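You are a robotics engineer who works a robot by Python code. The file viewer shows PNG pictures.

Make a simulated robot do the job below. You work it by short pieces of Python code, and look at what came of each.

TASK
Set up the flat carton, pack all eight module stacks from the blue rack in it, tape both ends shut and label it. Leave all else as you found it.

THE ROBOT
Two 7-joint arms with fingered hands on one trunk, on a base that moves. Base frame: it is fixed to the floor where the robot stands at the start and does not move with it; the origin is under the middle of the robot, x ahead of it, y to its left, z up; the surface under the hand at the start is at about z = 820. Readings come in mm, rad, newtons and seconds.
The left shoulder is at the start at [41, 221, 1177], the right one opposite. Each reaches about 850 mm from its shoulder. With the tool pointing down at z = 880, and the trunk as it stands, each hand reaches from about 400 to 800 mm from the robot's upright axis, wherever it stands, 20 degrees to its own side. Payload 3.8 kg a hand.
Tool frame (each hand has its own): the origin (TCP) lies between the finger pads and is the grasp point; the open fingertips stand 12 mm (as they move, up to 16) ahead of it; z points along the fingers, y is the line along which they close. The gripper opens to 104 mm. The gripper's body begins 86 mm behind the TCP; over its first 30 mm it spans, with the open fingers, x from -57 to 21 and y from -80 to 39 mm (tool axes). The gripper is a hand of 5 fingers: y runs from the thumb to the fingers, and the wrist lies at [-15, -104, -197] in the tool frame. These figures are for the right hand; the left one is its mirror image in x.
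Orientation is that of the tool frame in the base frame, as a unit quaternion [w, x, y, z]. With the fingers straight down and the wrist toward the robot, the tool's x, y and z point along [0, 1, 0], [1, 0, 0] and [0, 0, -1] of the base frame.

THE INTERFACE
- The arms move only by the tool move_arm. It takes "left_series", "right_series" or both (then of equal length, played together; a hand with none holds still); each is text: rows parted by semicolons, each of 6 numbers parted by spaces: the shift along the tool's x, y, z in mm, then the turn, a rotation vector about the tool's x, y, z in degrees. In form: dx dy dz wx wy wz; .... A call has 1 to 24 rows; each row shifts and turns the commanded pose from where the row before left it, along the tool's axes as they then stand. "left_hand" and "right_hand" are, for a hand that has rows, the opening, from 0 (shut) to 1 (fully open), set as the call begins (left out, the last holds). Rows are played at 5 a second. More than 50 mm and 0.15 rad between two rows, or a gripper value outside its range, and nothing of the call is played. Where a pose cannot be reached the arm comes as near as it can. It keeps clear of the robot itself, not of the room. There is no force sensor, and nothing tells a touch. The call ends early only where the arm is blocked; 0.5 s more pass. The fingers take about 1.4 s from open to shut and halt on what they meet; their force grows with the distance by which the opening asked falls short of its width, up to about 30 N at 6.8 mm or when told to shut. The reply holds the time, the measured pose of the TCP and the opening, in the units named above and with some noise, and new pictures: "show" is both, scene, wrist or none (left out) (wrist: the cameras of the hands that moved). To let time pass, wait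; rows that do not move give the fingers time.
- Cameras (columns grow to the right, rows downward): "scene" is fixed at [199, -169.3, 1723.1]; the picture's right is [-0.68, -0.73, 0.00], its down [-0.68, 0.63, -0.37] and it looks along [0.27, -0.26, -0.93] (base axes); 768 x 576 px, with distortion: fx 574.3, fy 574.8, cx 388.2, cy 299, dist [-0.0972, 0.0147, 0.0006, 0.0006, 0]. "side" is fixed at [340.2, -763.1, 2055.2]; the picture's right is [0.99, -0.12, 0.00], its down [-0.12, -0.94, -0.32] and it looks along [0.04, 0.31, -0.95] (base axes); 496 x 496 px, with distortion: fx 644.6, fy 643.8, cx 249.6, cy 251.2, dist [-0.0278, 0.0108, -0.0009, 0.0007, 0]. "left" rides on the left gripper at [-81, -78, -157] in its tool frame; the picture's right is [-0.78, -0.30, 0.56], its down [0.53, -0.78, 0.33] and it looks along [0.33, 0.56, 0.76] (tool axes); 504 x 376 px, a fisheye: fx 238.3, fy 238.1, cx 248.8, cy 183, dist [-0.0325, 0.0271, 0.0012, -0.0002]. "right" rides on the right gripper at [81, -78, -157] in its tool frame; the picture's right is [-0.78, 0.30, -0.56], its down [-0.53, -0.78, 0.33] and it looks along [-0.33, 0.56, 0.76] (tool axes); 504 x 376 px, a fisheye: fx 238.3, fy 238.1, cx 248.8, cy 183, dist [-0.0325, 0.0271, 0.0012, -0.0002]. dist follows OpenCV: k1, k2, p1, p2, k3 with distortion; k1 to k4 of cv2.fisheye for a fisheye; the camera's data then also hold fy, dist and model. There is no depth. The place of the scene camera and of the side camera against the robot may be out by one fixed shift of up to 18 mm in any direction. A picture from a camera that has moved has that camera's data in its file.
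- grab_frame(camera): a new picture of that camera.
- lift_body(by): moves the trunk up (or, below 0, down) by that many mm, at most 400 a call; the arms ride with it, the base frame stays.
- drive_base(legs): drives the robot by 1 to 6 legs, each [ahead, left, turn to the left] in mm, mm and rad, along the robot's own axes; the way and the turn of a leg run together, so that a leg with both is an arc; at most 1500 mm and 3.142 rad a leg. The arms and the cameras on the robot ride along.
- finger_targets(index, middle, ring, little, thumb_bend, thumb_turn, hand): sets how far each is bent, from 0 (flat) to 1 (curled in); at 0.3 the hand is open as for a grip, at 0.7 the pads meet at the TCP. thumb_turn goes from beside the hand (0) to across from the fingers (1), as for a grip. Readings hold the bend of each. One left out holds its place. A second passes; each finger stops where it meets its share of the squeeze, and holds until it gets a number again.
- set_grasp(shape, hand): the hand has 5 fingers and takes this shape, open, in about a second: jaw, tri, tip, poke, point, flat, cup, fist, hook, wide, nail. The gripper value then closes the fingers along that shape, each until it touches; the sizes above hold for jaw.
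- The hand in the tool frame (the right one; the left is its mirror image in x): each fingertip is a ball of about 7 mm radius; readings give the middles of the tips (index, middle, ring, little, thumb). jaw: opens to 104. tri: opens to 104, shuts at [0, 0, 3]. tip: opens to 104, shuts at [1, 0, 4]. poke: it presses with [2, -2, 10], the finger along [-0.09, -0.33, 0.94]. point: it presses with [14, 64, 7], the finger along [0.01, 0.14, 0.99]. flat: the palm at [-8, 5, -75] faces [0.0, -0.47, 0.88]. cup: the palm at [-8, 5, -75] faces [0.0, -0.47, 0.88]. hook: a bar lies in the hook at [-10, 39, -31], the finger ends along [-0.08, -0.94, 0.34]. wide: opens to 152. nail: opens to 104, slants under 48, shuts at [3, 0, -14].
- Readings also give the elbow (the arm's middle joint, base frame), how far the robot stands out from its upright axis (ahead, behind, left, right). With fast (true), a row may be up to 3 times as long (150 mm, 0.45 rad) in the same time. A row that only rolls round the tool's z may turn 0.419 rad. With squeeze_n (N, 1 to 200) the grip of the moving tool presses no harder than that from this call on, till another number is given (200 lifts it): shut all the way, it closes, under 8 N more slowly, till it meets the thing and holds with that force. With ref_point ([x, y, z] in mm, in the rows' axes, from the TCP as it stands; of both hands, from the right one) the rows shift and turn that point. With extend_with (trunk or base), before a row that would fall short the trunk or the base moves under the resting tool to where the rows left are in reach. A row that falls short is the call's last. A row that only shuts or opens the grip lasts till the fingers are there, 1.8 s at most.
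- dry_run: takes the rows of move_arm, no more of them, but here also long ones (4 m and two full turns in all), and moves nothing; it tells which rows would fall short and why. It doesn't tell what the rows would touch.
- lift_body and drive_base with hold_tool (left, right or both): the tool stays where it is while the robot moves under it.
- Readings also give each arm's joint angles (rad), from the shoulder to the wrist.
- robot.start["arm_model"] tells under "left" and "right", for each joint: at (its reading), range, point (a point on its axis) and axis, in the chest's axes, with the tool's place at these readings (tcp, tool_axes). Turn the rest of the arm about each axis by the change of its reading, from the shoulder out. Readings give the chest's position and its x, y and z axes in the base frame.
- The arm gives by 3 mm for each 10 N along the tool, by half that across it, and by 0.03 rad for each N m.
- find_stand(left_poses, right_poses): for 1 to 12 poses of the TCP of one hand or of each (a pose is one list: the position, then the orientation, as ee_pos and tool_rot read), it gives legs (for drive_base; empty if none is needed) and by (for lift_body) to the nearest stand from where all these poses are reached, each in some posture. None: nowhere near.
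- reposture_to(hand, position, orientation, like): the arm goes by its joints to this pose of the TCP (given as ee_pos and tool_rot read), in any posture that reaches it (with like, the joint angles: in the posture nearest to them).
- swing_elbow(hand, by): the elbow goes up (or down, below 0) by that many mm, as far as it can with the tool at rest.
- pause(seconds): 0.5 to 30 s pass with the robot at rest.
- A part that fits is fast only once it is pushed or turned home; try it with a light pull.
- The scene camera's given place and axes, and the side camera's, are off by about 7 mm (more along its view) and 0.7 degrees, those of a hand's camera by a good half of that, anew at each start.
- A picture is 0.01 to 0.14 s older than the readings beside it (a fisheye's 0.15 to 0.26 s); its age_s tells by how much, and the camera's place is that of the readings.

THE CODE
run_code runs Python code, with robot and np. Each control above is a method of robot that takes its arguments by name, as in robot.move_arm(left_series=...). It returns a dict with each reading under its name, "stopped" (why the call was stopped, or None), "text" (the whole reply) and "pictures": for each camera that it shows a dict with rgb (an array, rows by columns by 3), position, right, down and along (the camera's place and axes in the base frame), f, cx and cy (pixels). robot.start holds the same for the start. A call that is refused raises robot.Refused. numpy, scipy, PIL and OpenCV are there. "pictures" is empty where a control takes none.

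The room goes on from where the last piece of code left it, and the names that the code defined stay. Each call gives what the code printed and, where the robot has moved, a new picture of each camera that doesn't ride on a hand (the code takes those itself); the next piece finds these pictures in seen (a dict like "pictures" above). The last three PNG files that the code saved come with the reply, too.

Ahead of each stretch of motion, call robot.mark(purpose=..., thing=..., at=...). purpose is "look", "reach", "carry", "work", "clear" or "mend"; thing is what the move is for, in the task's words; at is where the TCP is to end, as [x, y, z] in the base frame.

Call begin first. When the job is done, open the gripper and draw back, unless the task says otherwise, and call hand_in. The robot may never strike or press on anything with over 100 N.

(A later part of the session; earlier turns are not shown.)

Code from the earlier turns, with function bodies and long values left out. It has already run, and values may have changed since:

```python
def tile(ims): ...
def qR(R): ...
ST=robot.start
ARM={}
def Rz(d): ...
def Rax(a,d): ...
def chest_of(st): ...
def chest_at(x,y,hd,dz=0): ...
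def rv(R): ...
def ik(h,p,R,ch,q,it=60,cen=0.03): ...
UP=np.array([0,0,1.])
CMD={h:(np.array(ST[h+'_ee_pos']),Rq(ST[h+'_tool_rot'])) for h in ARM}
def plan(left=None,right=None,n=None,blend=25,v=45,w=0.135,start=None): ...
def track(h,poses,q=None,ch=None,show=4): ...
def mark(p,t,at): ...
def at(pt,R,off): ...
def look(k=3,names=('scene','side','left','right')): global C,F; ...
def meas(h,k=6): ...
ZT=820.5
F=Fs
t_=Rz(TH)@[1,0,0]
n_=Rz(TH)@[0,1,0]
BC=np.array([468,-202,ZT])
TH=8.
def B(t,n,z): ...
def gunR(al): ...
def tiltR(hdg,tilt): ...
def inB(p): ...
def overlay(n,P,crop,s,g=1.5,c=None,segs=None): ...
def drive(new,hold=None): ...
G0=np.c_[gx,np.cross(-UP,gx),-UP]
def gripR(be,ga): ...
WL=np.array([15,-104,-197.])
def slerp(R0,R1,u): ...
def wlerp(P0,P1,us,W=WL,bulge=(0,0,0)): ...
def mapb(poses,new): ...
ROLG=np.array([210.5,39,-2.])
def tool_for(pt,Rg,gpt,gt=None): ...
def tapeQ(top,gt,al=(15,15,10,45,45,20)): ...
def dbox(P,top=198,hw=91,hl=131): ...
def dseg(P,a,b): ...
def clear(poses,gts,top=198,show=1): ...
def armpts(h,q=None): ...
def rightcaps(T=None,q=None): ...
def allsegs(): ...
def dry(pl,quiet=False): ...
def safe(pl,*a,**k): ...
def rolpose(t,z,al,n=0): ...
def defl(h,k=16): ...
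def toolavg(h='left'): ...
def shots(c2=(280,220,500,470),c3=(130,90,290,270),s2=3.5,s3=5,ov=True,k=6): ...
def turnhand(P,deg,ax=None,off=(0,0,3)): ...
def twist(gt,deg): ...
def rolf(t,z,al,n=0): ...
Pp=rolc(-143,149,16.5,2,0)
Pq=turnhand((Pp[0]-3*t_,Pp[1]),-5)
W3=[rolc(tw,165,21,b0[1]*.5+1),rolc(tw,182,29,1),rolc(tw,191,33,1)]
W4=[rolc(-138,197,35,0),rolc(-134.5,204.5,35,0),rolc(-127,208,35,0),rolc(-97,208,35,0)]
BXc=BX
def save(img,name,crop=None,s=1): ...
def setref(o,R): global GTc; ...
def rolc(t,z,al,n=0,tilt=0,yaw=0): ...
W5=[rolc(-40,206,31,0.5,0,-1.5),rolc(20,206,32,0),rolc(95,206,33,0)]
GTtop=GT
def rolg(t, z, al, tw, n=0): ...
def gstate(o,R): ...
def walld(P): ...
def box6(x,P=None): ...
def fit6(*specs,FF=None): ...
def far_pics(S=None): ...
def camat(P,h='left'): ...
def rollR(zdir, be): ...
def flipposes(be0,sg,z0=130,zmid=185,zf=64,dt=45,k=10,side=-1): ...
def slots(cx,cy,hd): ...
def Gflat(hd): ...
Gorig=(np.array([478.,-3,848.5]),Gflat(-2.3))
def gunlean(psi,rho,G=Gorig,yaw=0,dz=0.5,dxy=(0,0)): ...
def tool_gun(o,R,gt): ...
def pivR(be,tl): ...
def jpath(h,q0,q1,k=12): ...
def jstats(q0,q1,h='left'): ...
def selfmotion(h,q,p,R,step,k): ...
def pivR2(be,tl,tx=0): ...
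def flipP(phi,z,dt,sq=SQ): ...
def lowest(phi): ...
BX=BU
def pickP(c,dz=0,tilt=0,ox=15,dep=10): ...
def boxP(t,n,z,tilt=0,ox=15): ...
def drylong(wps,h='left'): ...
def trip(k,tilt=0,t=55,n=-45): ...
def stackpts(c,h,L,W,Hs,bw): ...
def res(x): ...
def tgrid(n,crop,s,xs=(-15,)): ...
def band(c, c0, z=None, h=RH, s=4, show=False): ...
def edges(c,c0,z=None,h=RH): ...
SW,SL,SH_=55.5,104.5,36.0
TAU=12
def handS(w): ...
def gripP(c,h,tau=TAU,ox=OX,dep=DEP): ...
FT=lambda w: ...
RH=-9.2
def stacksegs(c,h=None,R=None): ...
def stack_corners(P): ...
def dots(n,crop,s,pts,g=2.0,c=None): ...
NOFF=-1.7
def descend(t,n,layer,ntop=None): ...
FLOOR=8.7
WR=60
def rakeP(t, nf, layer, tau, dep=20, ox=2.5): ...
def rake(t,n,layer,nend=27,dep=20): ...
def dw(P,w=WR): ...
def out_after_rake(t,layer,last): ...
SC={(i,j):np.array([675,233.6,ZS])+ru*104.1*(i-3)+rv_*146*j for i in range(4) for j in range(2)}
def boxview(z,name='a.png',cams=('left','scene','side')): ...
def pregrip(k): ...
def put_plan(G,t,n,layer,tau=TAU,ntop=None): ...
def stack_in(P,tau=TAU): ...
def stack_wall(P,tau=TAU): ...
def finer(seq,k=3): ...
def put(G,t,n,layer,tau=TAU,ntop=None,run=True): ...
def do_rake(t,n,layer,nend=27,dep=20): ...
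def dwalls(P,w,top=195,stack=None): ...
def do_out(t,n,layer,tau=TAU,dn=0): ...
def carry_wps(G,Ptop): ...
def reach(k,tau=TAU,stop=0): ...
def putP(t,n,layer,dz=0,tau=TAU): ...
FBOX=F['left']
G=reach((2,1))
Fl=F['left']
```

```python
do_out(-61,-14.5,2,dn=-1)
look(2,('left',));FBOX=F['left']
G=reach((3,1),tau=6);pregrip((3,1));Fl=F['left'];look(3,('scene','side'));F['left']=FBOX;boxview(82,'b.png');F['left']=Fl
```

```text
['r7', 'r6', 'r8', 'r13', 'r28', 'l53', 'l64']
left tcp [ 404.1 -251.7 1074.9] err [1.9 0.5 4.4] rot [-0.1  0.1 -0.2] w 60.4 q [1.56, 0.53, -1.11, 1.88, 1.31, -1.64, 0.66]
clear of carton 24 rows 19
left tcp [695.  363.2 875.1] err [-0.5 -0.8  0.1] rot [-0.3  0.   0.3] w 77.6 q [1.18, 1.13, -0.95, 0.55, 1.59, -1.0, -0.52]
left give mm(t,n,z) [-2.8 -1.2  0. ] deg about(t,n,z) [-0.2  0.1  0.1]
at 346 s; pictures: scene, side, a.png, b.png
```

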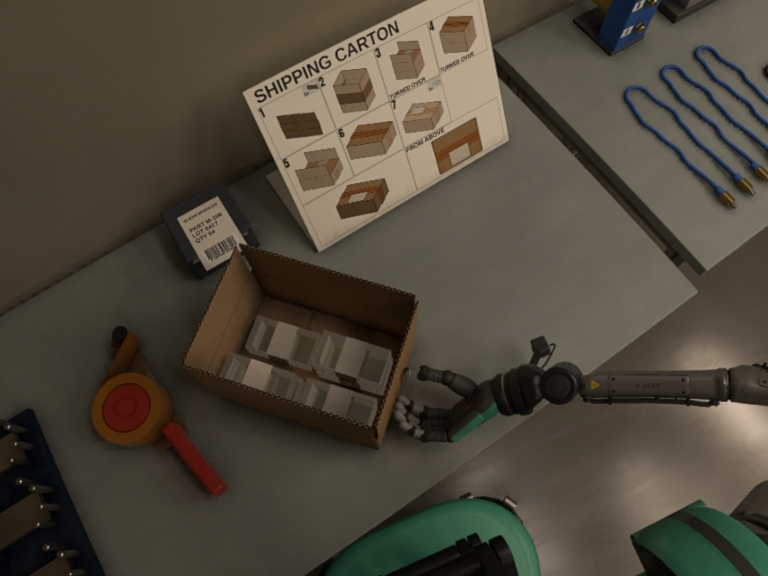

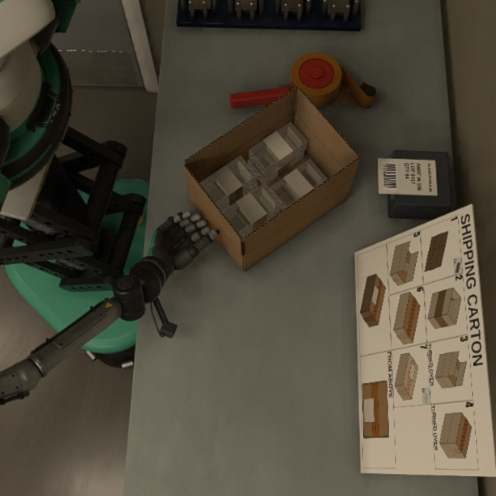

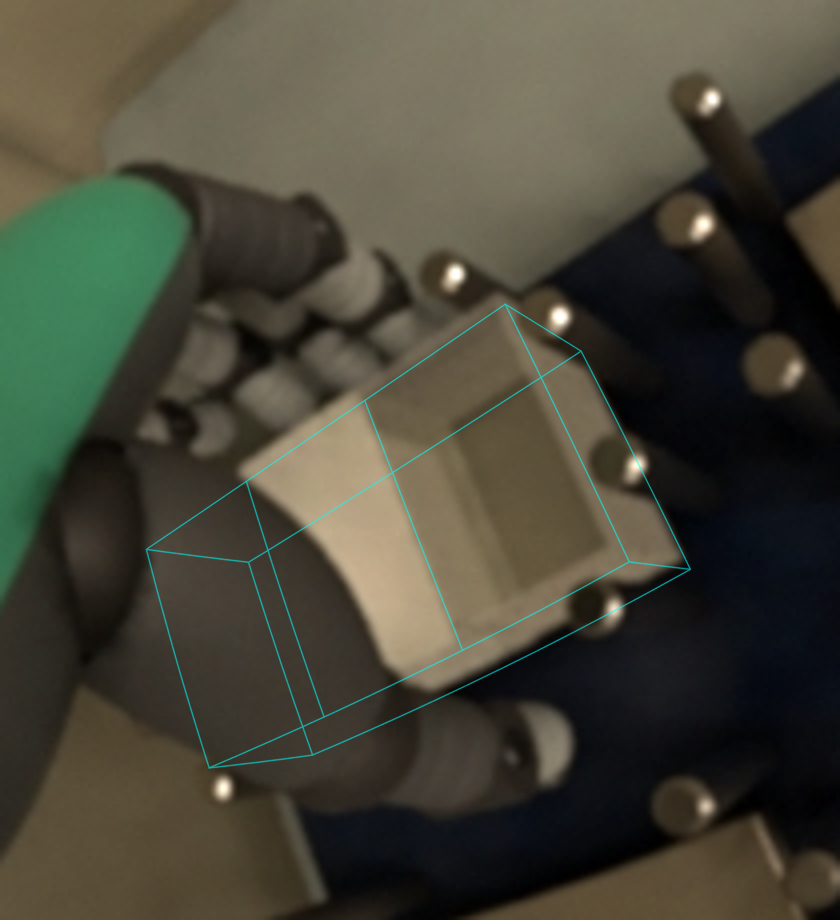

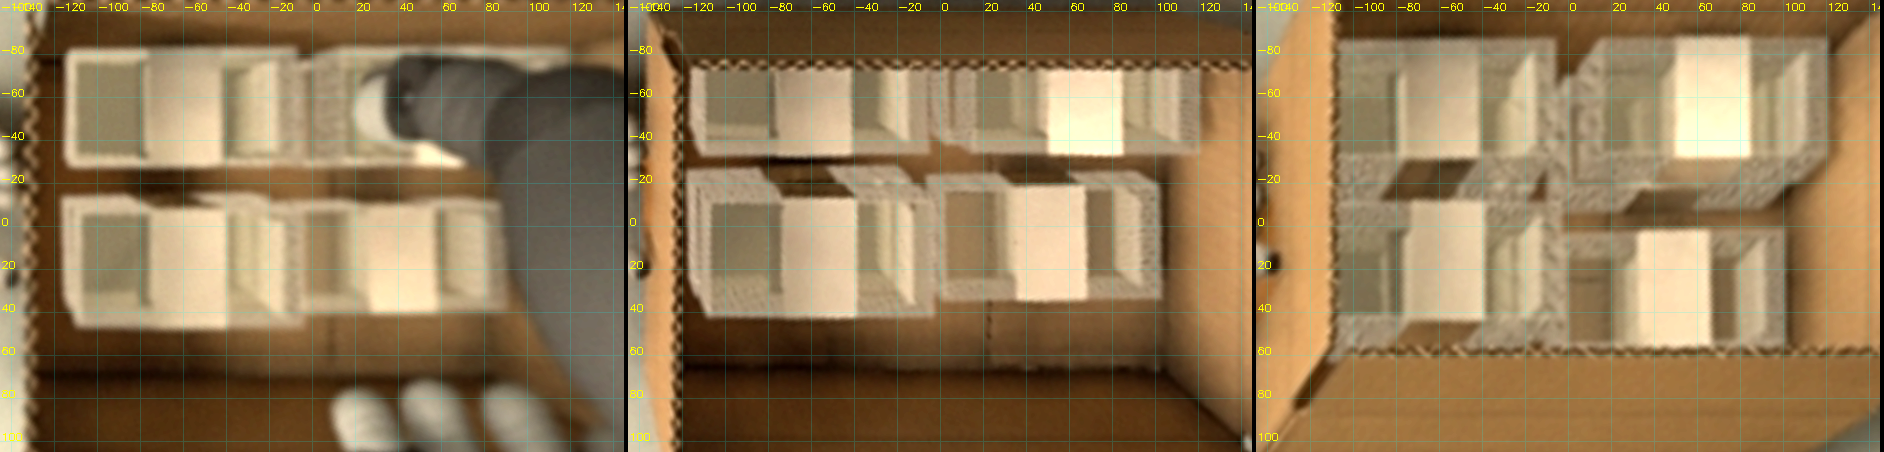

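```python
put(G,63,-16,2,tau=6,ntop=-10)
```

```text
rows 24 stack to walls 11 hand to walls 12
left tcp [ 502.7 -232.1  892.2] err [ 1.1 -0.9  3. ] rot [0.  0.1 0.1] w 48.1 q [1.22, 0.66, -1.2, 1.69, 1.09, -1.15, 0.26]
left give mm(t,n,z) [-0.2 -2.4  1.1] deg about(t,n,z) [0.  0.1 0.1]
[[-6.8, 32.7, 4.9], [10.3, 32.1, 3.9], [28.0, 31.2, -0.1], [43.4, 33.1, -11.5], [0.2, -32.4, 3.6]]
stack top at [ 62.8 -20.1  82.3]
at 352 s; pictures: scene, side, b.png
```

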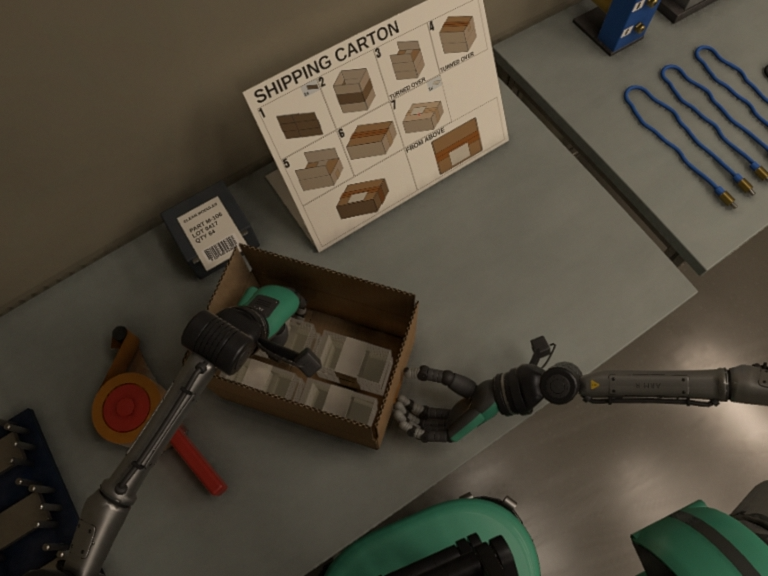

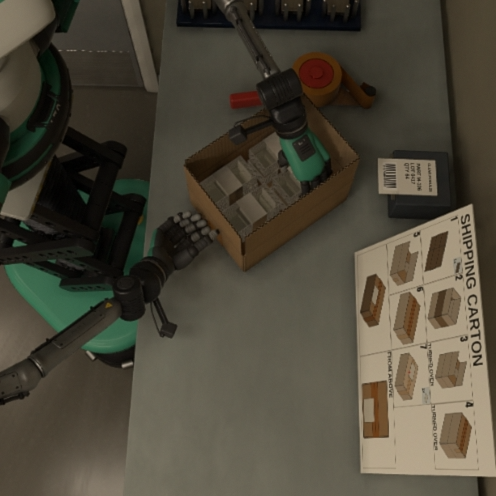

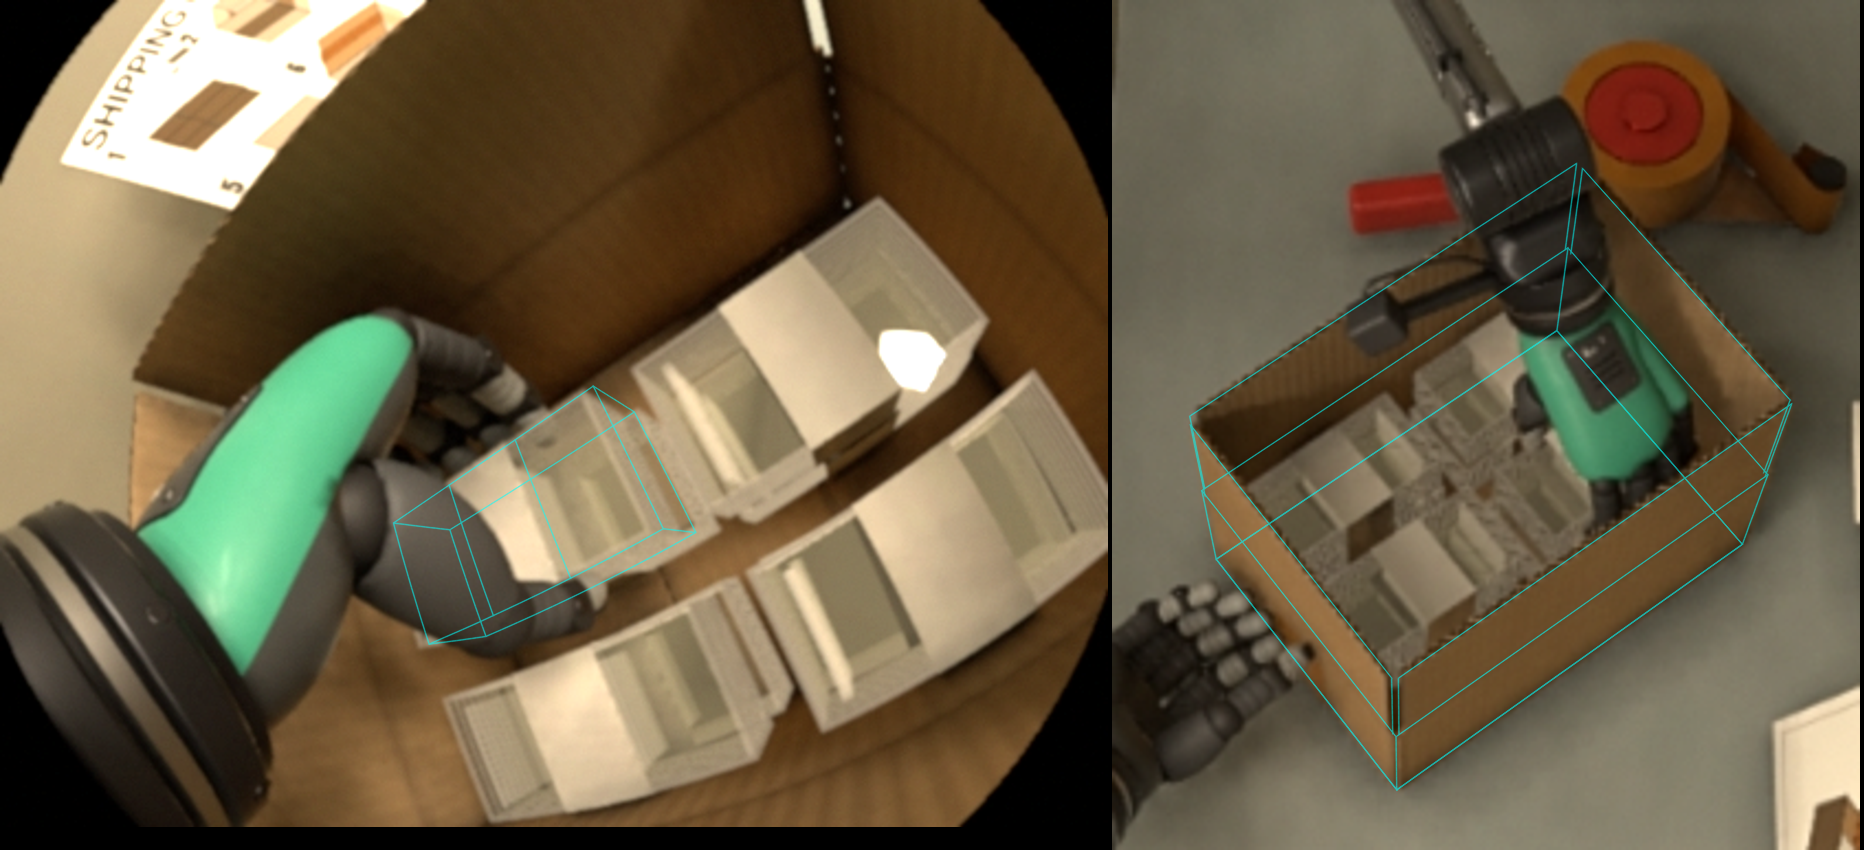

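```python
import linecache
TOPZ=105.0
def remap(P,BXo,dz):
    M=Rz(TH-BXo['h']);return (BC+M@(P[0]-np.array([BXo['x'],BXo['y'],ZT]))+UP*dz,M@P[1])
dzT=TOPZ-194
NW=[remap(P,BXc,dzT) for P in [Wp0 for Wp0 in (Pp,Pq)]+list(W3)+list(W4)+list(W5)]
PRE=rolf(-157,150+dzT,16,3)
FW=[tool_for(B(126,0,TOPZ+12),gunR(48),ROLG,GTtop),rolf(150,TOPZ-25,74),turnhand(rolf(143,TOPZ-25,74),17),turnhand(rolf(143,TOPZ-58,70),14),rolf(245,TOPZ-50,25)]
for nm,L in(('pre',[PRE]),('near',NW),('far',FW)):
    print(nm,[np.round(inB(P[0]+P[1]@WL)).astype(int).tolist() for P in L])
print('hand zmin far',[round((P[0]+handS(20)[:,:3]@P[1].T)[:,2].min()-ZT) for P in FW],'wall',[round(walld(P[0]+handS(20)[:,:3]@P[1].T)) for P in FW])
print(np.round(inB(NW[1][0])),np.round(NW[1][1].T@np.c_[t_,n_,UP],2).tolist())
RHs=[(B(70,-62,170),Rax(n_,-10)@tiltR(TH+82,0)),(B(70,0,TOPZ+8),Rax(n_,-10)@tiltR(TH+82,0)),(B(-83,-22,178),tiltR(TH,0)),(B(0,-22,102),tiltR(TH,0))]
for st in [(-24,-108,-20.3),(-58,-166,-2.4),(-60,-130,-8),(-60,-100,-15),(-55,-70,-22),(-55,-40,-30),(-40,-30,-38)]:
    c_=chest_at(*st);S=c_[0]+c_[1]@ARM['left']['pt'][1];Sr=c_[0]+c_[1]@ARM['right']['pt'][1]
    d=lambda P,S=S,W=WL:round(np.linalg.norm(P[0]+P[1]@W-S))
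    print(st,'L d',[d(P) for P in [PRE,NW[1],NW[4]]+FW],'wrist in chest',np.round(c_[1].T@(NW[1][0]+NW[1][1]@WL-c_[0])),'R d',[d(P,Sr,np.array([-15,-104,-197.])) for P in RHs])
c_=chest_at(-21,-105,-6.7);print('before: wrist in chest',np.round(c_[1].T@(Pq[0]+Pq[1]@WL-c_[0])))
```

```text
pre [[-231, 198, 321]]
near [[-225, 203, 268], [-227, 203, 258], [-204, 197, 293], [-173, 201, 316], [-158, 201, 327], [-150, 199, 334], [-146, 199, 341], [-139, 199, 345], [-109, 199, 345], [-74, 190, 351], [-15, 189, 351], [64, 189, 352]]
far [[156, 189, 356], [332, 195, 280], [355, 195, 278], [336, 195, 260], [213, 195, 323]]
hand zmin far [243, 128, 133, 110, 218] wall [173, 109, 118, 122, 137]
[-126.    4.  271.] [[0.46, 0.26, -0.85], [0.88, -0.04, 0.47], [0.08, -0.96, -0.25]]
(-24, -108, -20.3) L d [275, 285, 263, 418, 565, 586, 571, 460] wrist in chest [203.   2. -81.] R d [633, 603, 375, 449]
(-58, -166, -2.4) L d [287, 298, 301, 511, 664, 686, 671, 557] wrist in chest [226.   3. -78.] R d [596, 573, 339, 420]
(-60, -130, -8) L d [302, 312, 308, 496, 644, 665, 650, 539] wrist in chest [232. -12. -78.] R d [620, 593, 362, 439]
(-60, -100, -15) L d [309, 318, 307, 475, 619, 639, 625, 516] wrist in chest [239. -14. -77.] R d [648, 619, 391, 465]
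(-55, -70, -22) L d [315, 323, 305, 450, 590, 611, 597, 490] wrist in chest [246. -16. -76.] R d [673, 641, 417, 488]
(-55, -40, -30) L d [320, 328, 304, 429, 566, 586, 572, 467] wrist in chest [260.  -9. -75.] R d [709, 673, 455, 521]
(-40, -30, -38) L d [303, 311, 279, 390, 528, 548, 534, 428] wrist in chest [254.   8. -75.] R d [726, 689, 474, 538]
before: wrist in chest [217.   2.  10.]
at 352 s; pictures: none, as the robot has not moved
```

```python
def sph(h,P,w):
    S=handS(w).copy()
    if h=='right': S[:,0]*=-1
    W=P[0]+S[:,:3]@P[1].T-BC;return np.c_[W@t_,W@n_,W[:,2]],S[:,3]
FLP={'n':(np.array([-132.8,0,101.]),np.array([1.,0,0]),87),'f':(np.array([132.8,0,101.]),np.array([-1.,0,0]),87),'l':(np.array([0,91.5,103.5]),np.array([0,-1.,0]),130),'r':(np.array([0,-91.5,103.5]),np.array([0,1.,0]),130)}
def flapax(k,psi):
    h0,inw,hw=FLP[k];a=np.radians(psi);Z=np.array([0,0,1.]);return h0,inw*np.sin(a)+Z*np.cos(a),-inw*np.cos(a)+Z*np.sin(a),np.cross(Z,inw),hw
def dflap(X,r,k,psi):
    h0,al,nr,sd,hw=flapax(k,psi);D=X-h0;d=np.c_[abs(D@al-45.7)-45.7,abs(D@nr)-1.6,abs(D@sd)-hw]
    return np.linalg.norm(np.maximum(d,0),axis=1)+np.minimum(d.max(1),0)-r
def onflap(h,R,w,k,psi,r,side,ref,gap=0.,only=None):
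    # hand with its point ref over radius r of the flap, moved along the flap's normal till it touches
    h0,al,nr,sd,hw=flapax(k,psi);s=np.array([0,side,0.]) if k in 'nf' else np.array([side,0,0.]);off=9.
    for it in range(12):
        P=at(B(*(h0+s+al*r+nr*off)),R,ref);X,rr=sph(h,P,w);d=dflap(X,rr,k,psi)
        if only is not None: d=d[only]
        off-=d.min()-gap
    return P
THB=np.arange(20,25)
def hh(PL,wl,PR,wr):
    a,ra=sph('left',PL,wl);b,rb=sph('right',PR,wr);return (np.linalg.norm(a[:,None]-b[None],axis=2)-ra[:,None]-rb[None]).min()
def clr(h,P,w,ang): X,r=sph(h,P,w);return ' '.join('%s%.0f'%(k,dflap(X,r,k,v).min()) for k,v in ang.items())
N0=-22;RRn=tiltR(TH,0);RLf=tiltR(TH-90,8);IDX=np.array([-6,9.5,3.5]);TH104=np.array([0,-59.5,2.5])
PSF=[0,8,22,38,53,65,72,73,73];PSN=[0,3,11,22,34,46,58,69,78]
P1L=[onflap('left',RLf,5,'f',a,66,40,IDX) for a in PSF];P1R=[onflap('right',RRn,104,'n',a,74,N0,TH104,only=THB) for a in PSN]
for a,b,l,r_ in zip(PSF,PSN,P1L,P1R):
    A_={'f':a,'n':b,'l':0,'r':0};print(a,b,inB(l[0]).round(),inB(r_[0]).round(),'| L',clr('left',l,5,A_),'| R',clr('right',r_,104,A_),'| hh %.0f'%hh(l,5,r_,104))
HOLD=onflap('right',RRn,104,'n',96,73,N0,TH104,only=THB);print('hold',inB(HOLD[0]))
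RLl=tiltR(TH-90,-12);MID=np.array([11,9.5,3.5])
PSL=[0,7,18,30,41,50]
P2L=[onflap('left',RLl,5,'l',a,68,5,MID) for a in PSL]
for a,l in zip(PSL,P2L):
    A_={'f':96,'n':96,'l':a,'r':0};X,r=sph('left',l,5);print(a,inB(l[0]).round(),'| L',clr('left',l,5,A_),handS(5)[dflap(X,r,'l',a).argmin()].round(),'| R',clr('right',HOLD,104,A_),'| hh %.0f'%hh(l,5,HOLD,104))
```

```text
0 0 [148.  49. 172.] [-83. -22. 178.] | L f0 n231 l25 r94 | R f141 n-0 l98 r17 | hh 144
8 3 [138.  49. 172.] [-79. -22. 178.] | L f-0 n220 l21 r93 | R f125 n0 l98 r17 | hh 130
22 11 [122.  49. 170.] [-69. -22. 178.] | L f0 n199 l20 r93 | R f95 n-0 l98 r17 | hh 104
38 22 [105.  49. 163.] [-55. -22. 176.] | L f0 n176 l20 r91 | R f62 n0 l98 r17 | hh 73
53 34 [ 91.  49. 152.] [-40. -22. 170.] | L f0 n157 l20 r89 | R f35 n-0 l97 r16 | hh 46
65 46 [ 83.  49. 141.] [-27. -22. 162.] | L f-0 n134 l20 r87 | R f18 n0 l97 r16 | hh 27
72 58 [ 79.  49. 134.] [-16. -22. 151.] | L f0 n119 l18 r86 | R f10 n0 l96 r14 | hh 16
73 69 [ 78.  49. 133.] [ -8. -22. 139.] | L f-0 n112 l18 r86 | R f1 n0 l94 r12 | hh 12
73 78 [ 78.  49. 133.] [ -3. -22. 128.] | L f-0 n109 l18 r86 | R f-8 n0 l84 r10 | hh 12
hold [  0.3 -22.  105.4]
0 [ -6. 119. 173.] | L f80 n80 l-0 r175 [ -6.  20. -12.   8.] | R f-0 n0 l62 r9 | hh 55
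7 [ -6. 108. 174.] | L f79 n79 l0 r165 [ -6.  20. -12.   8.] | R f-0 n0 l60 r9 | hh 50
18 [ -6.  91. 173.] | L f77 n77 l-0 r148 [ -6.  20. -12.   8.] | R f-0 n0 l61 r9 | hh 46
30 [ -6.  75. 168.] | L f72 n71 l0 r131 [-6. 10.  4.  7.] | R f-0 n0 l47 r9 | hh 44
41 [ -6.  63. 162.] | L f66 n66 l0 r119 [-6. 10.  4.  7.] | R f-0 n0 l35 r9 | hh 32
50 [ -6.  55. 155.] | L f60 n60 l0 r111 [-6. 10.  4.  7.] | R f-0 n0 l27 r9 | hh 23
at 352 s; pictures: none, as the robot has not moved
```

```python
S1=(-55,-150,-5)
def dsb(h,P,w,top=196):
    X,r=sph(h,P,w);d=np.c_[abs(X[:,0])-135,abs(X[:,1])-93.5,X[:,2]-top];return (np.linalg.norm(np.maximum(d,0),axis=1)+np.minimum(d.max(1),0)-r).min()
HL0=(B(158,50,228),RLf);HR0=(B(-92,-22,228),RRn)
HLp,HRp=mapb([HL0,HR0],S1);print(inB(HLp[0]),inB(HRp[0]))
pR,RRc_=CMD['right']
Rw=[(pR-t_*28+UP*6,RRc_),(B(-205,-35,125),slerp(RRc_,HRp[1],0.4)),(B(-200,-62,215),slerp(RRc_,HRp[1],0.82)),HRp]
a=putP(63,-17,2,12,6)
Lw=[putP(63,-12,2,80,6),(B(66,0,222),slerp(a[1],HLp[1],0.4)),HLp]
pr=plan(right=Rw,blend=20,w=0.145)['right'];n=len(pr)
pl_=[CMD['left'],a]+plan(left=Lw,start={'left':a},n=9)['left'];pl_+= [pl_[-1]]*(n-len(pl_))
PL={'left':pl_,'right':pr};print(n,len(pl_))
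print('R box',[round(dsb('right',P,104)) for P in pr]);print('R table',round(min((sph('right',P,104)[0][:,2]-sph('right',P,104)[1]).min() for P in pr)))
print('L',[dw(P) for P in pl_]);print('hh',[round(hh(l,60,r_,104)) for l,r_ in zip(pl_,pr)])
dry(PL);track('right',pr,show=4)
RH2=Rax(n_,-10)@tiltR(TH+82,0)
Rl=[HR0,P1R[0],P1R[4],HOLD,(B(0,-25,215),RRn),(B(65,-70,222),RH2),(B(68,-72,170),RH2),(B(68,0,112),RH2)]
RGd=G0@gripR(12,15);Pgd=Gorig[0]+[8,5,0]
Ll=[HL0,P1L[0],P1L[-1],(B(60,70,220),RLf),P2L[0],P2L[-1],(B(-6,35,113),RLl),(B(10,80,230),RLl),(Pgd+[0,0,90],RGd),(Pgd,RGd),(Pgd+[-20,0,110],RGd)]
Ll+=wlerp(Ll[-1],rolf(-150,234+dzT,20,3),[.25,.5,.75,1],bulge=(30,0,30))+[PRE]+NW[1:2]+NW[4:5]+NW[8:9]
print('R',drylong(Rw+mapb(Rl,S1),'right'));print('L',drylong(Lw+mapb(Ll,S1),'left'))
```

```text
[112.7 -66.5 228. ] [-147.4  -69.8  228. ]
22 22
R box [25, 28, 27, 25, 23, 21, 20, 18, 17, 13, 8, 4, 1, -1, 1, 3, 7, 13, 16, 19, 21, 22]
R table 1
L ['r10', 'r9', 'r10', 'r12', 'r14', 'r21', 'f27', 'f33', 'r22', 'r17', 'r18', 'r18', 'r18', 'r18', 'r18', 'r18', 'r18', 'r18', 'r18', 'r18', 'r18', 'r18']
hh [177, 192, 207, 206, 209, 217, 225, 236, 247, 256, 254, 244, 237, 228, 221, 217, 216, 211, 198, 184, 169, 162]
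dry n=22: right hand would fall short: row 8, 9, 10, 11, 12, 13, 14, 15, 16, 17, 18, 19, 20, 21, 22 (row 8: joint 4 at its end (1 is at the shoulder); short by 8.0 mm and 0.105 rad; another posture of the arm reaches the last pose; with extend_with the robot looks for a place from which the rows are in reach)
   3 [0.98, 1.49, -1.54, 2.4, -1.03, 0.12, -0.03] e 0 m 0.12 [-121. -616. 1142.]
   7 [0.95, 1.59, -1.41, 2.51, -2.67, 0.17, 2.21] e 32 m 0.00 [-142. -613. 1163.]
   11 [1.19, 1.59, -1.38, 2.51, -2.44, 0.49, 2.72] e 112 m 0.00 [-141. -613. 1170.]
   15 [1.04, 1.4, -0.88, 2.51, -2.07, 0.93, 3.0] e 49 m 0.00 [ -94. -621. 1148.]
   19 [0.64, 0.23, -0.16, 2.32, -2.5, 2.01, 3.0] e 4 m 0.00 [  77. -449.  944.]
   21 [0.71, 0.05, -0.14, 2.2, -2.67, 2.01, 3.0] e 67 m 0.00 [ 114. -408.  952.]
right worst margin 0.00 err 112 step 0.84
R right hand would fall short: row 2, 3, 4, 5, 6 (row 2: joint 4 at its end (1 is at the shoulder); short by 17.0 mm and 0.244 rad; another posture of the arm reaches the last pose; with extend_with the robot looks for a place from which the rows are in reach)
L every row is in reach
at 352 s; pictures: scene, side
```

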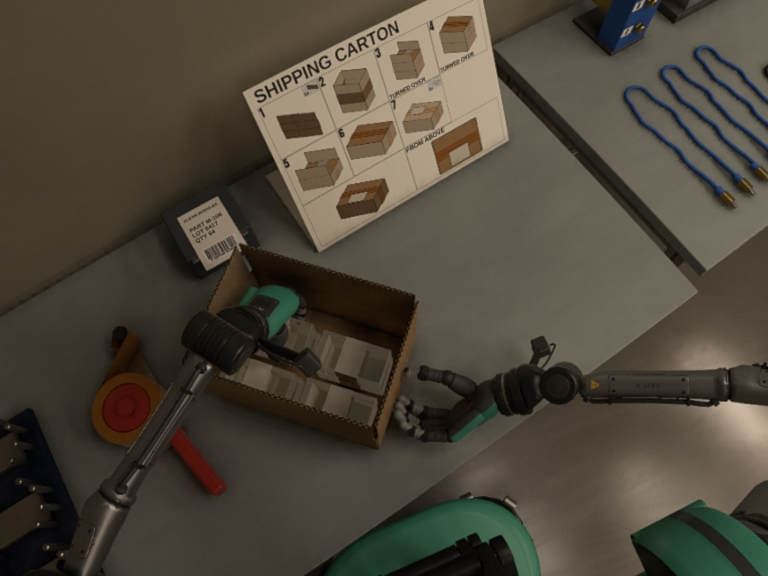

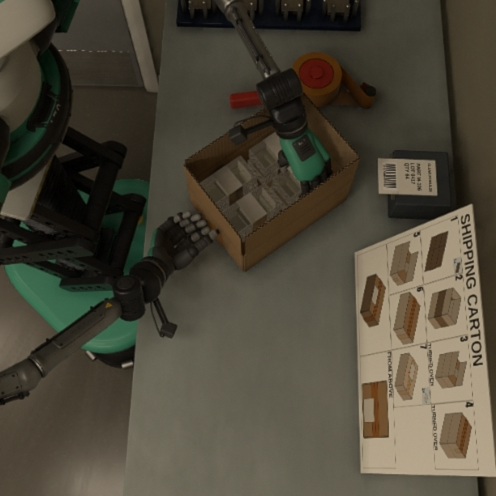

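```python
ch=chest_of(ST);q0=np.array(ST['right_joint angles'])
for sd in ([1.2,.9,-1.4,2,-1,1.2,-.4],[1.2,.9,-1.4,2,-1,1.2,1.5],[1,1,-1.2,2,1,-1.2,0],[1,1,-1.2,2,-2,1.2,2]):
    r_=ik('right',*HRp,ch,sd,80);print(np.round(r_[0],2),round(r_[1],1),round(r_[2],2),r_[3].round())
c1_=chest_at(*S1)
for P in Rl:
    print([ (np.round(r_[0],2).tolist(),round(r_[1])) for r_ in [ik('right',*P,c1_,sd,80) for sd in ([1.2,.9,-1.4,2,-1,1.2,1.5],[1,1,-1.2,2,1,-1.2,0])]])
print(ARM['right']['lim'])
```

```text
[ 1.8  1.1 -1.5  2.2 -1.8  1.1 -2.6] 0.0 0.32 [   8. -616. 1198.]
[ 0.7  0.1 -0.1  2.2 -2.7  2.   3. ] 66.5 0.0 [ 114. -409.  952.]
[ 1.6  1.1 -1.2  2.2  1.3 -1.3  0.6] 0.0 0.32 [  15. -615. 1165.]
[ 0.7  0.1 -0.1  2.2 -2.7  2.   3. ] 66.5 0.0 [ 114. -409.  952.]
[([0.72, 0.06, -0.14, 2.17, -2.66, 2.01, 3.0], 55), ([1.55, 1.04, -1.21, 2.17, 1.33, -1.25, 0.54], 0)]
[([0.57, 0.08, -0.17, 2.16, -2.7, 1.96, 3.0], 2), ([1.37, 1.02, -1.18, 2.16, 1.18, -1.2, 0.54], 0)]
[([0.64, 0.05, -0.22, 2.01, -2.74, 1.87, 3.0], 2), ([1.4, 0.88, -1.22, 2.01, 1.15, -1.19, 0.52], 0)]
[([0.6, 0.08, -0.31, 1.84, -2.76, 1.63, 3.0], 1), ([1.23, 0.73, -1.19, 1.84, 0.99, -1.13, 0.47], 0)]
[([0.84, -0.02, -0.23, 1.83, -2.77, 1.9, 3.0], 5), ([1.56, 0.75, -1.27, 1.83, 1.25, -1.23, 0.48], 0)]
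[([1.76, 0.27, -1.51, 0.66, -0.91, 1.56, 1.49], 0), ([1.62, 0.23, -1.1, 0.66, 1.85, -1.67, -1.6], 0)]
[([1.66, 0.26, -1.48, 0.65, -0.97, 1.51, 1.43], 0), ([1.53, 0.23, -1.08, 0.65, 1.8, -1.62, -1.66], 0)]
[([1.53, 0.32, -1.45, 0.97, -1.07, 1.3, 1.6], 0), ([1.36, 0.27, -1.1, 0.97, 1.75, -1.44, -1.49], 0)]
[[-1.2  3. ]
 [-0.4  2.6]
 [-2.6  2.6]
 [ 0.   2.5]
 [-2.9  2.9]
 [-2.   2. ]
 [-3.   3. ]]
at 352 s; pictures: none, as the robot has not moved
```

```python
qT=ik('right',*HRp,ch,[1,1,-1.2,2,1,-1.2,0],80)[0]
Pa=(pR-t_*22+UP*12-n_*8,RRc_);qa=ik('right',*Pa,ch,q0,30,0)[0];print(np.round(qa,2))
def qpath(qs,k=14):
    o=[]
    for a,b in zip(qs,qs[1:]): o+=jpath('right',a,b,k)[1:]
    return o
J=qpath([qa,qT],21)
print([inB(P[0]).round().astype(int).tolist() for P in J][::2]);print('box',[round(dsb('right',P,44)) for P in J]);print('table',[round((sph('right',P,44)[0][:,2]-sph('right',P,44)[1]).min()) for P in J])
```

```text
[ 1.1  1.4 -1.7  2.2 -0.9  0.3 -0.6]
[[-151, -27, 91], [-124, -69, 129], [-109, -108, 159], [-101, -140, 181], [-99, -162, 194], [-101, -171, 202], [-106, -168, 205], [-113, -153, 208], [-123, -126, 213], [-138, -90, 222]]
box [1, -17, -33, -45, -35, -32, -27, -13, 1, 16, 29, 39, 46, 49, 46, 39, 27, 18, 17, 22]
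table [44, 67, 82, 90, 98, 108, 119, 132, 146, 163, 181, 188, 189, 189, 191, 193, 197, 202, 209, 218]
at 352 s; pictures: none, as the robot has not moved
```

```python
J=qpath([qa,qT],25);us=np.linspace(0,1,25)[1:]
kt=np.interp(us,[0,.1,.25,.45,.7,1],[-153,-166,-168,-150,-130,inB(HRp[0])[0]]);kn=np.interp(us,[0,.1,.25,.45,.7,1],[-8,-28,-85,-140,-130,inB(HRp[0])[1]]);kz=np.interp(us,[0,.1,.25,.45,.7,1],[72,90,140,195,225,228])
from scipy.ndimage import gaussian_filter1d as gf
K=np.c_[kt,kn,kz];K[2:-2]=gf(K,1.2,axis=0,mode='nearest')[2:-2]
pr=[Pa]+[(B(*k),P[1]) for k,P in zip(K,J)]
st=[(round(np.linalg.norm(b[0]-a_[0])),round(np.linalg.norm(rv(a_[1].T@b[1])),2)) for a_,b in zip([CMD['right']]+pr,pr)];print(st)
print('box',[round(dsb('right',P,44)) for P in pr]);track('right',pr,show=3)
Rl2=[HR0,HOLD,(B(0,-25,215),RRn),(B(65,-70,222),RH2),(B(68,-72,170),RH2),(B(68,0,112),RH2)]
print(drylong(pr[:1]+pr[2::2]+mapb(Rl2,S1),'right'))
```

```text
[(26, np.float64(0.0)), (18, np.float64(0.13)), (12, np.float64(0.13)), (20, np.float64(0.13)), (19, np.float64(0.13)), (20, np.float64(0.13)), (19, np.float64(0.13)), (18, np.float64(0.13)), (17, np.float64(0.13)), (16, np.float64(0.13)), (15, np.float64(0.13)), (11, np.float64(0.13)), (8, np.float64(0.13)), (7, np.float64(0.13)), (6, np.float64(0.12)), (6, np.float64(0.12)), (6, np.float64(0.12)), (5, np.float64(0.12)), (7, np.float64(0.12)), (8, np.float64(0.11)), (9, np.float64(0.11)), (9, np.float64(0.11)), (9, np.float64(0.11)), (9, np.float64(0.1)), (9, np.float64(0.1))]
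box [22, 9, 12, 10, 8, 5, 2, -2, -7, -7, -7, -4, 7, 14, 21, 28, 31, 31, 30, 27, 25, 24, 23, 22, 21]
   2 [0.82, 1.4, -1.38, 2.29, -0.62, 0.15, -0.66] e 0 m 0.23 [-106. -616. 1120.]
   5 [0.17, 1.42, -0.65, 2.35, -0.01, 0.02, -0.92] e 0 m 0.16 [-133. -609. 1114.]
   8 [0.06, 1.34, -0.39, 2.4, 0.19, -0.18, -0.73] e 0 m 0.12 [-136. -603. 1096.]
   11 [0.26, 1.22, -0.4, 2.41, 0.42, -0.48, -0.56] e 0 m 0.10 [-113. -600. 1069.]
   14 [0.44, 1.02, -0.42, 2.41, 0.54, -0.85, -0.38] e 0 m 0.10 [ -70. -586. 1029.]
   17 [0.65, 0.87, -0.46, 2.36, 0.66, -1.18, -0.13] e 0 m 0.15 [ -18. -576. 1019.]
   20 [0.85, 0.86, -0.55, 2.31, 0.84, -1.39, 0.16] e 0 m 0.20 [  12. -582. 1042.]
   23 [1.09, 0.9, -0.72, 2.23, 1.1, -1.46, 0.42] e 0 m 0.28 [  29. -595. 1084.]
   24 [1.17, 0.91, -0.79, 2.19, 1.2, -1.48, 0.49] e 0 m 0.32 [  34. -598. 1099.]
right worst margin 0.10 err 0 step 0.27
every row is in reach
at 352 s; pictures: scene, side
```

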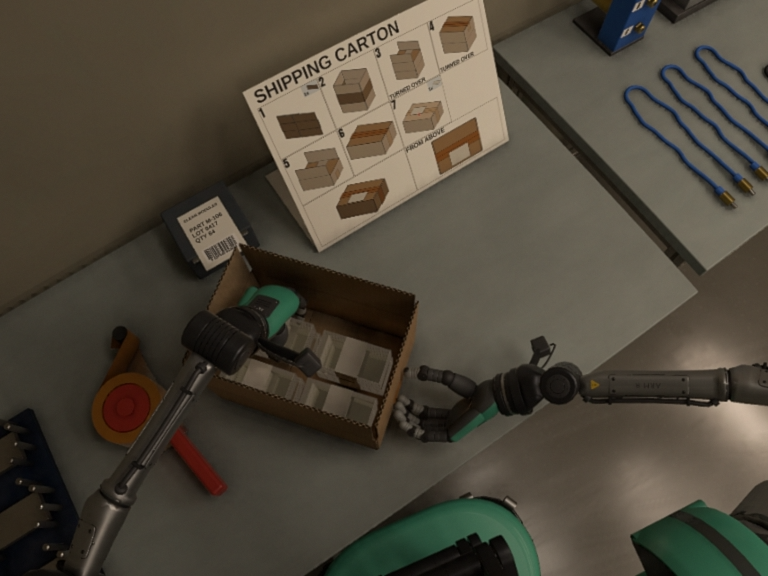

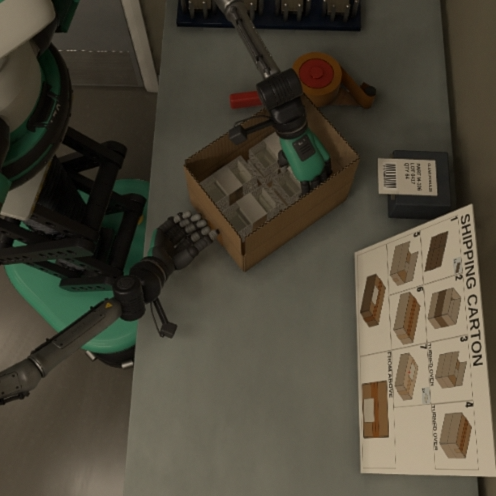

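```python
J=qpath([qa,qT],24);us=np.linspace(0,1,24)[1:];e=inB(HRp[0])
K=np.c_[np.interp(us,[0,.1,.25,.45,.7,1],[-153,-175,-184,-168,-138,e[0]]),np.interp(us,[0,.1,.25,.45,.7,1],[-8,-42,-122,-178,-142,e[1]]),np.interp(us,[0,.1,.25,.45,.7,1],[72,95,160,215,230,228])]
K[2:-2]=gf(K,1.2,axis=0,mode='nearest')[2:-2]
pr=[Pa]+[(B(*k),P[1]) for k,P in zip(K,J)];n=len(pr)
cb=[round(dsb('right',P,44)) for P in pr];print(n,'box',cb);track('right',pr,show=0)
tx=drylong(pr[:1]+pr[1::2]+mapb(Rl2,S1),'right');print(tx)
pl_=[CMD['left'],a]+plan(left=Lw,start={'left':a},n=10)['left'];pl_+= [pl_[-1]]*(n-len(pl_))
print('hh',min(hh(l,60,r_,44) for l,r_ in zip(pl_,pr)))
if min(cb)>=12 and 'every row' in tx:
    mark('clear','module stack and carton',HLp[0])
    safe({'left':pl_,'right':pr},lh=WR/104)
    look(3);boxview(82,'b.png')
```

```text
24 box [22, 13, 20, 20, 20, 19, 16, 18, 22, 20, 22, 30, 36, 43, 47, 48, 46, 41, 36, 31, 27, 25, 23, 21]
right worst margin 0.00 err 543 step 0.96
every row is in reach
hh 178.49136372548298
left tcp [ 585.7 -241.4 1049.5] err [ 2.3 -0.5  1. ] rot [-0.1  0.   0.1] w 61.0 q [1.54, 0.42, -1.06, 1.13, 1.42, -1.44, -0.33]
right tcp [ 360.4 -374.2 1048.2] err [ 2.5 -3.6 -0.3] rot [-0.2 -0.1 -0. ] w 42.1 q [0.95, 0.73, -0.53, 2.18, 1.06, -1.66, 0.39]
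at 358 s; pictures: scene, side, b.png
```

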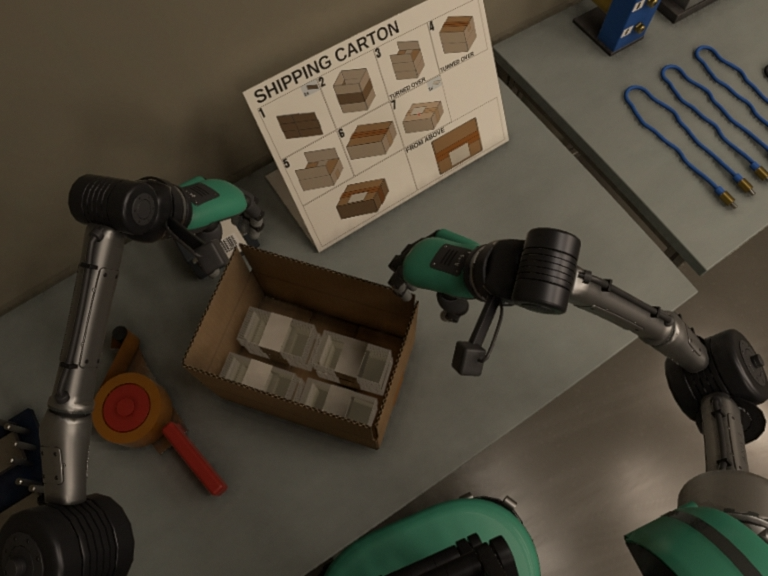

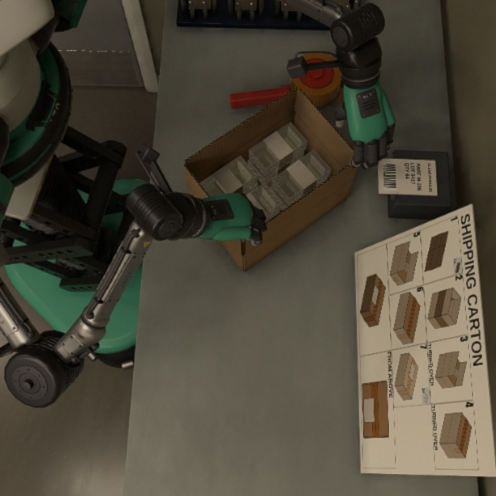

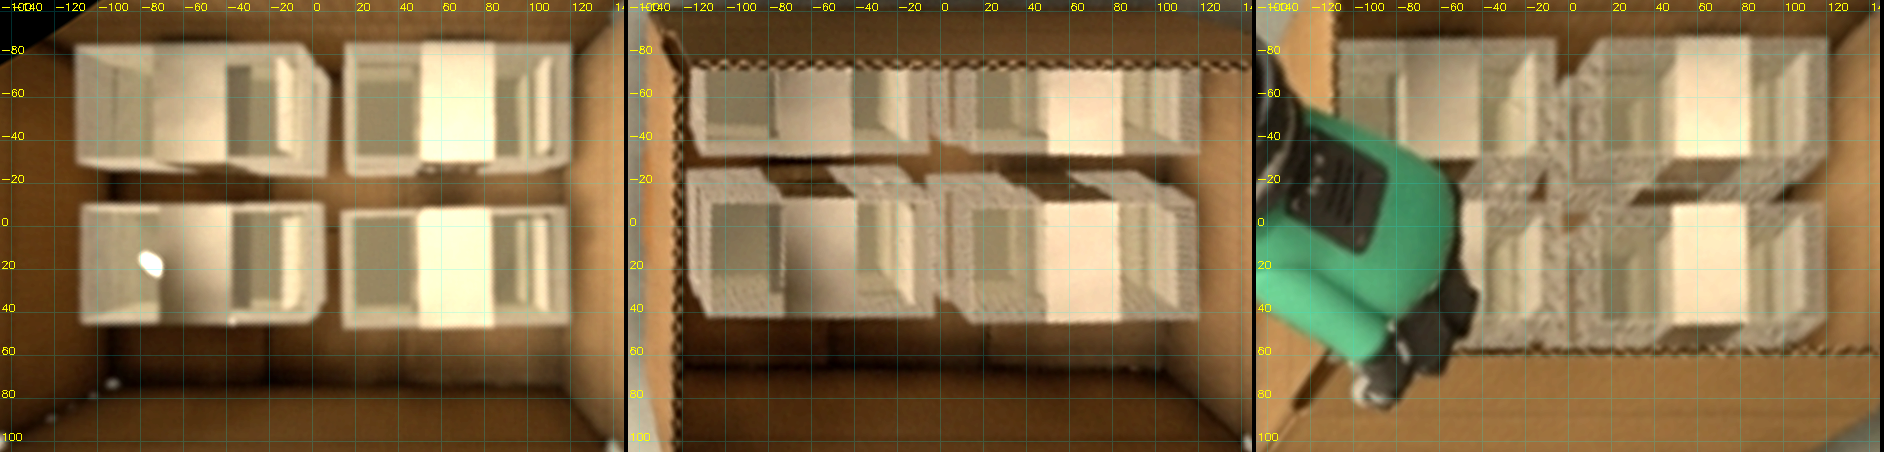

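```python
mark('reach','the short top flaps of the carton',HR0[0])
drive(S1)
for h in ARM:
    p,Rm,sd=meas(h,20);print(h,(p-CMD[h][0]).round(1),np.degrees(rv(Rm@CMD[h][1].T)).round(2),inB(p).round(1));CMD[h]=(p,Rm)
look(3)
BX={**BX,'L':268,'W':186,'H':103}
save(tile([overlay('scene',BX,np.array([100,150,520,500]),2.4,1.5),overlay('side',BX,np.array([130,20,400,300]),3,1.5)]),'a.png')
save(tile([overlay('left',BX,np.array([0,0,504,376]),1.8,1.6),overlay('right',BX,np.array([0,0,504,376]),1.8,1.6)]),'b.png')
```

```text
base [-51.7, -146.5, -0.091] [-53.3, -150.8, 1182.5]
left tcp [ 568.2 -119.2 1049. ] err [-1.4 -3.3  0.5] rot [-0.3 -0.   0.1] w 61.0 q [1.54, 0.42, -1.06, 1.14, 1.42, -1.44, -0.33]
right tcp [ 384.6 -307.1 1047.6] err [-1.1 -7.1 -0.9] rot [-0.1 -0.1 -0. ] w 42.1 q [0.95, 0.73, -0.53, 2.18, 1.06, -1.66, 0.38]
left [-0.9 -5.9 -1.1] [-0.3 -0.2  0.1] [157.9  44.7 226.9]
right [-2.6 -6.   0.4] [-0.3 -0.2 -0.1] [-93.9 -25.7 228.4]
at 359 s; pictures: scene, side, a.png, b.png
```

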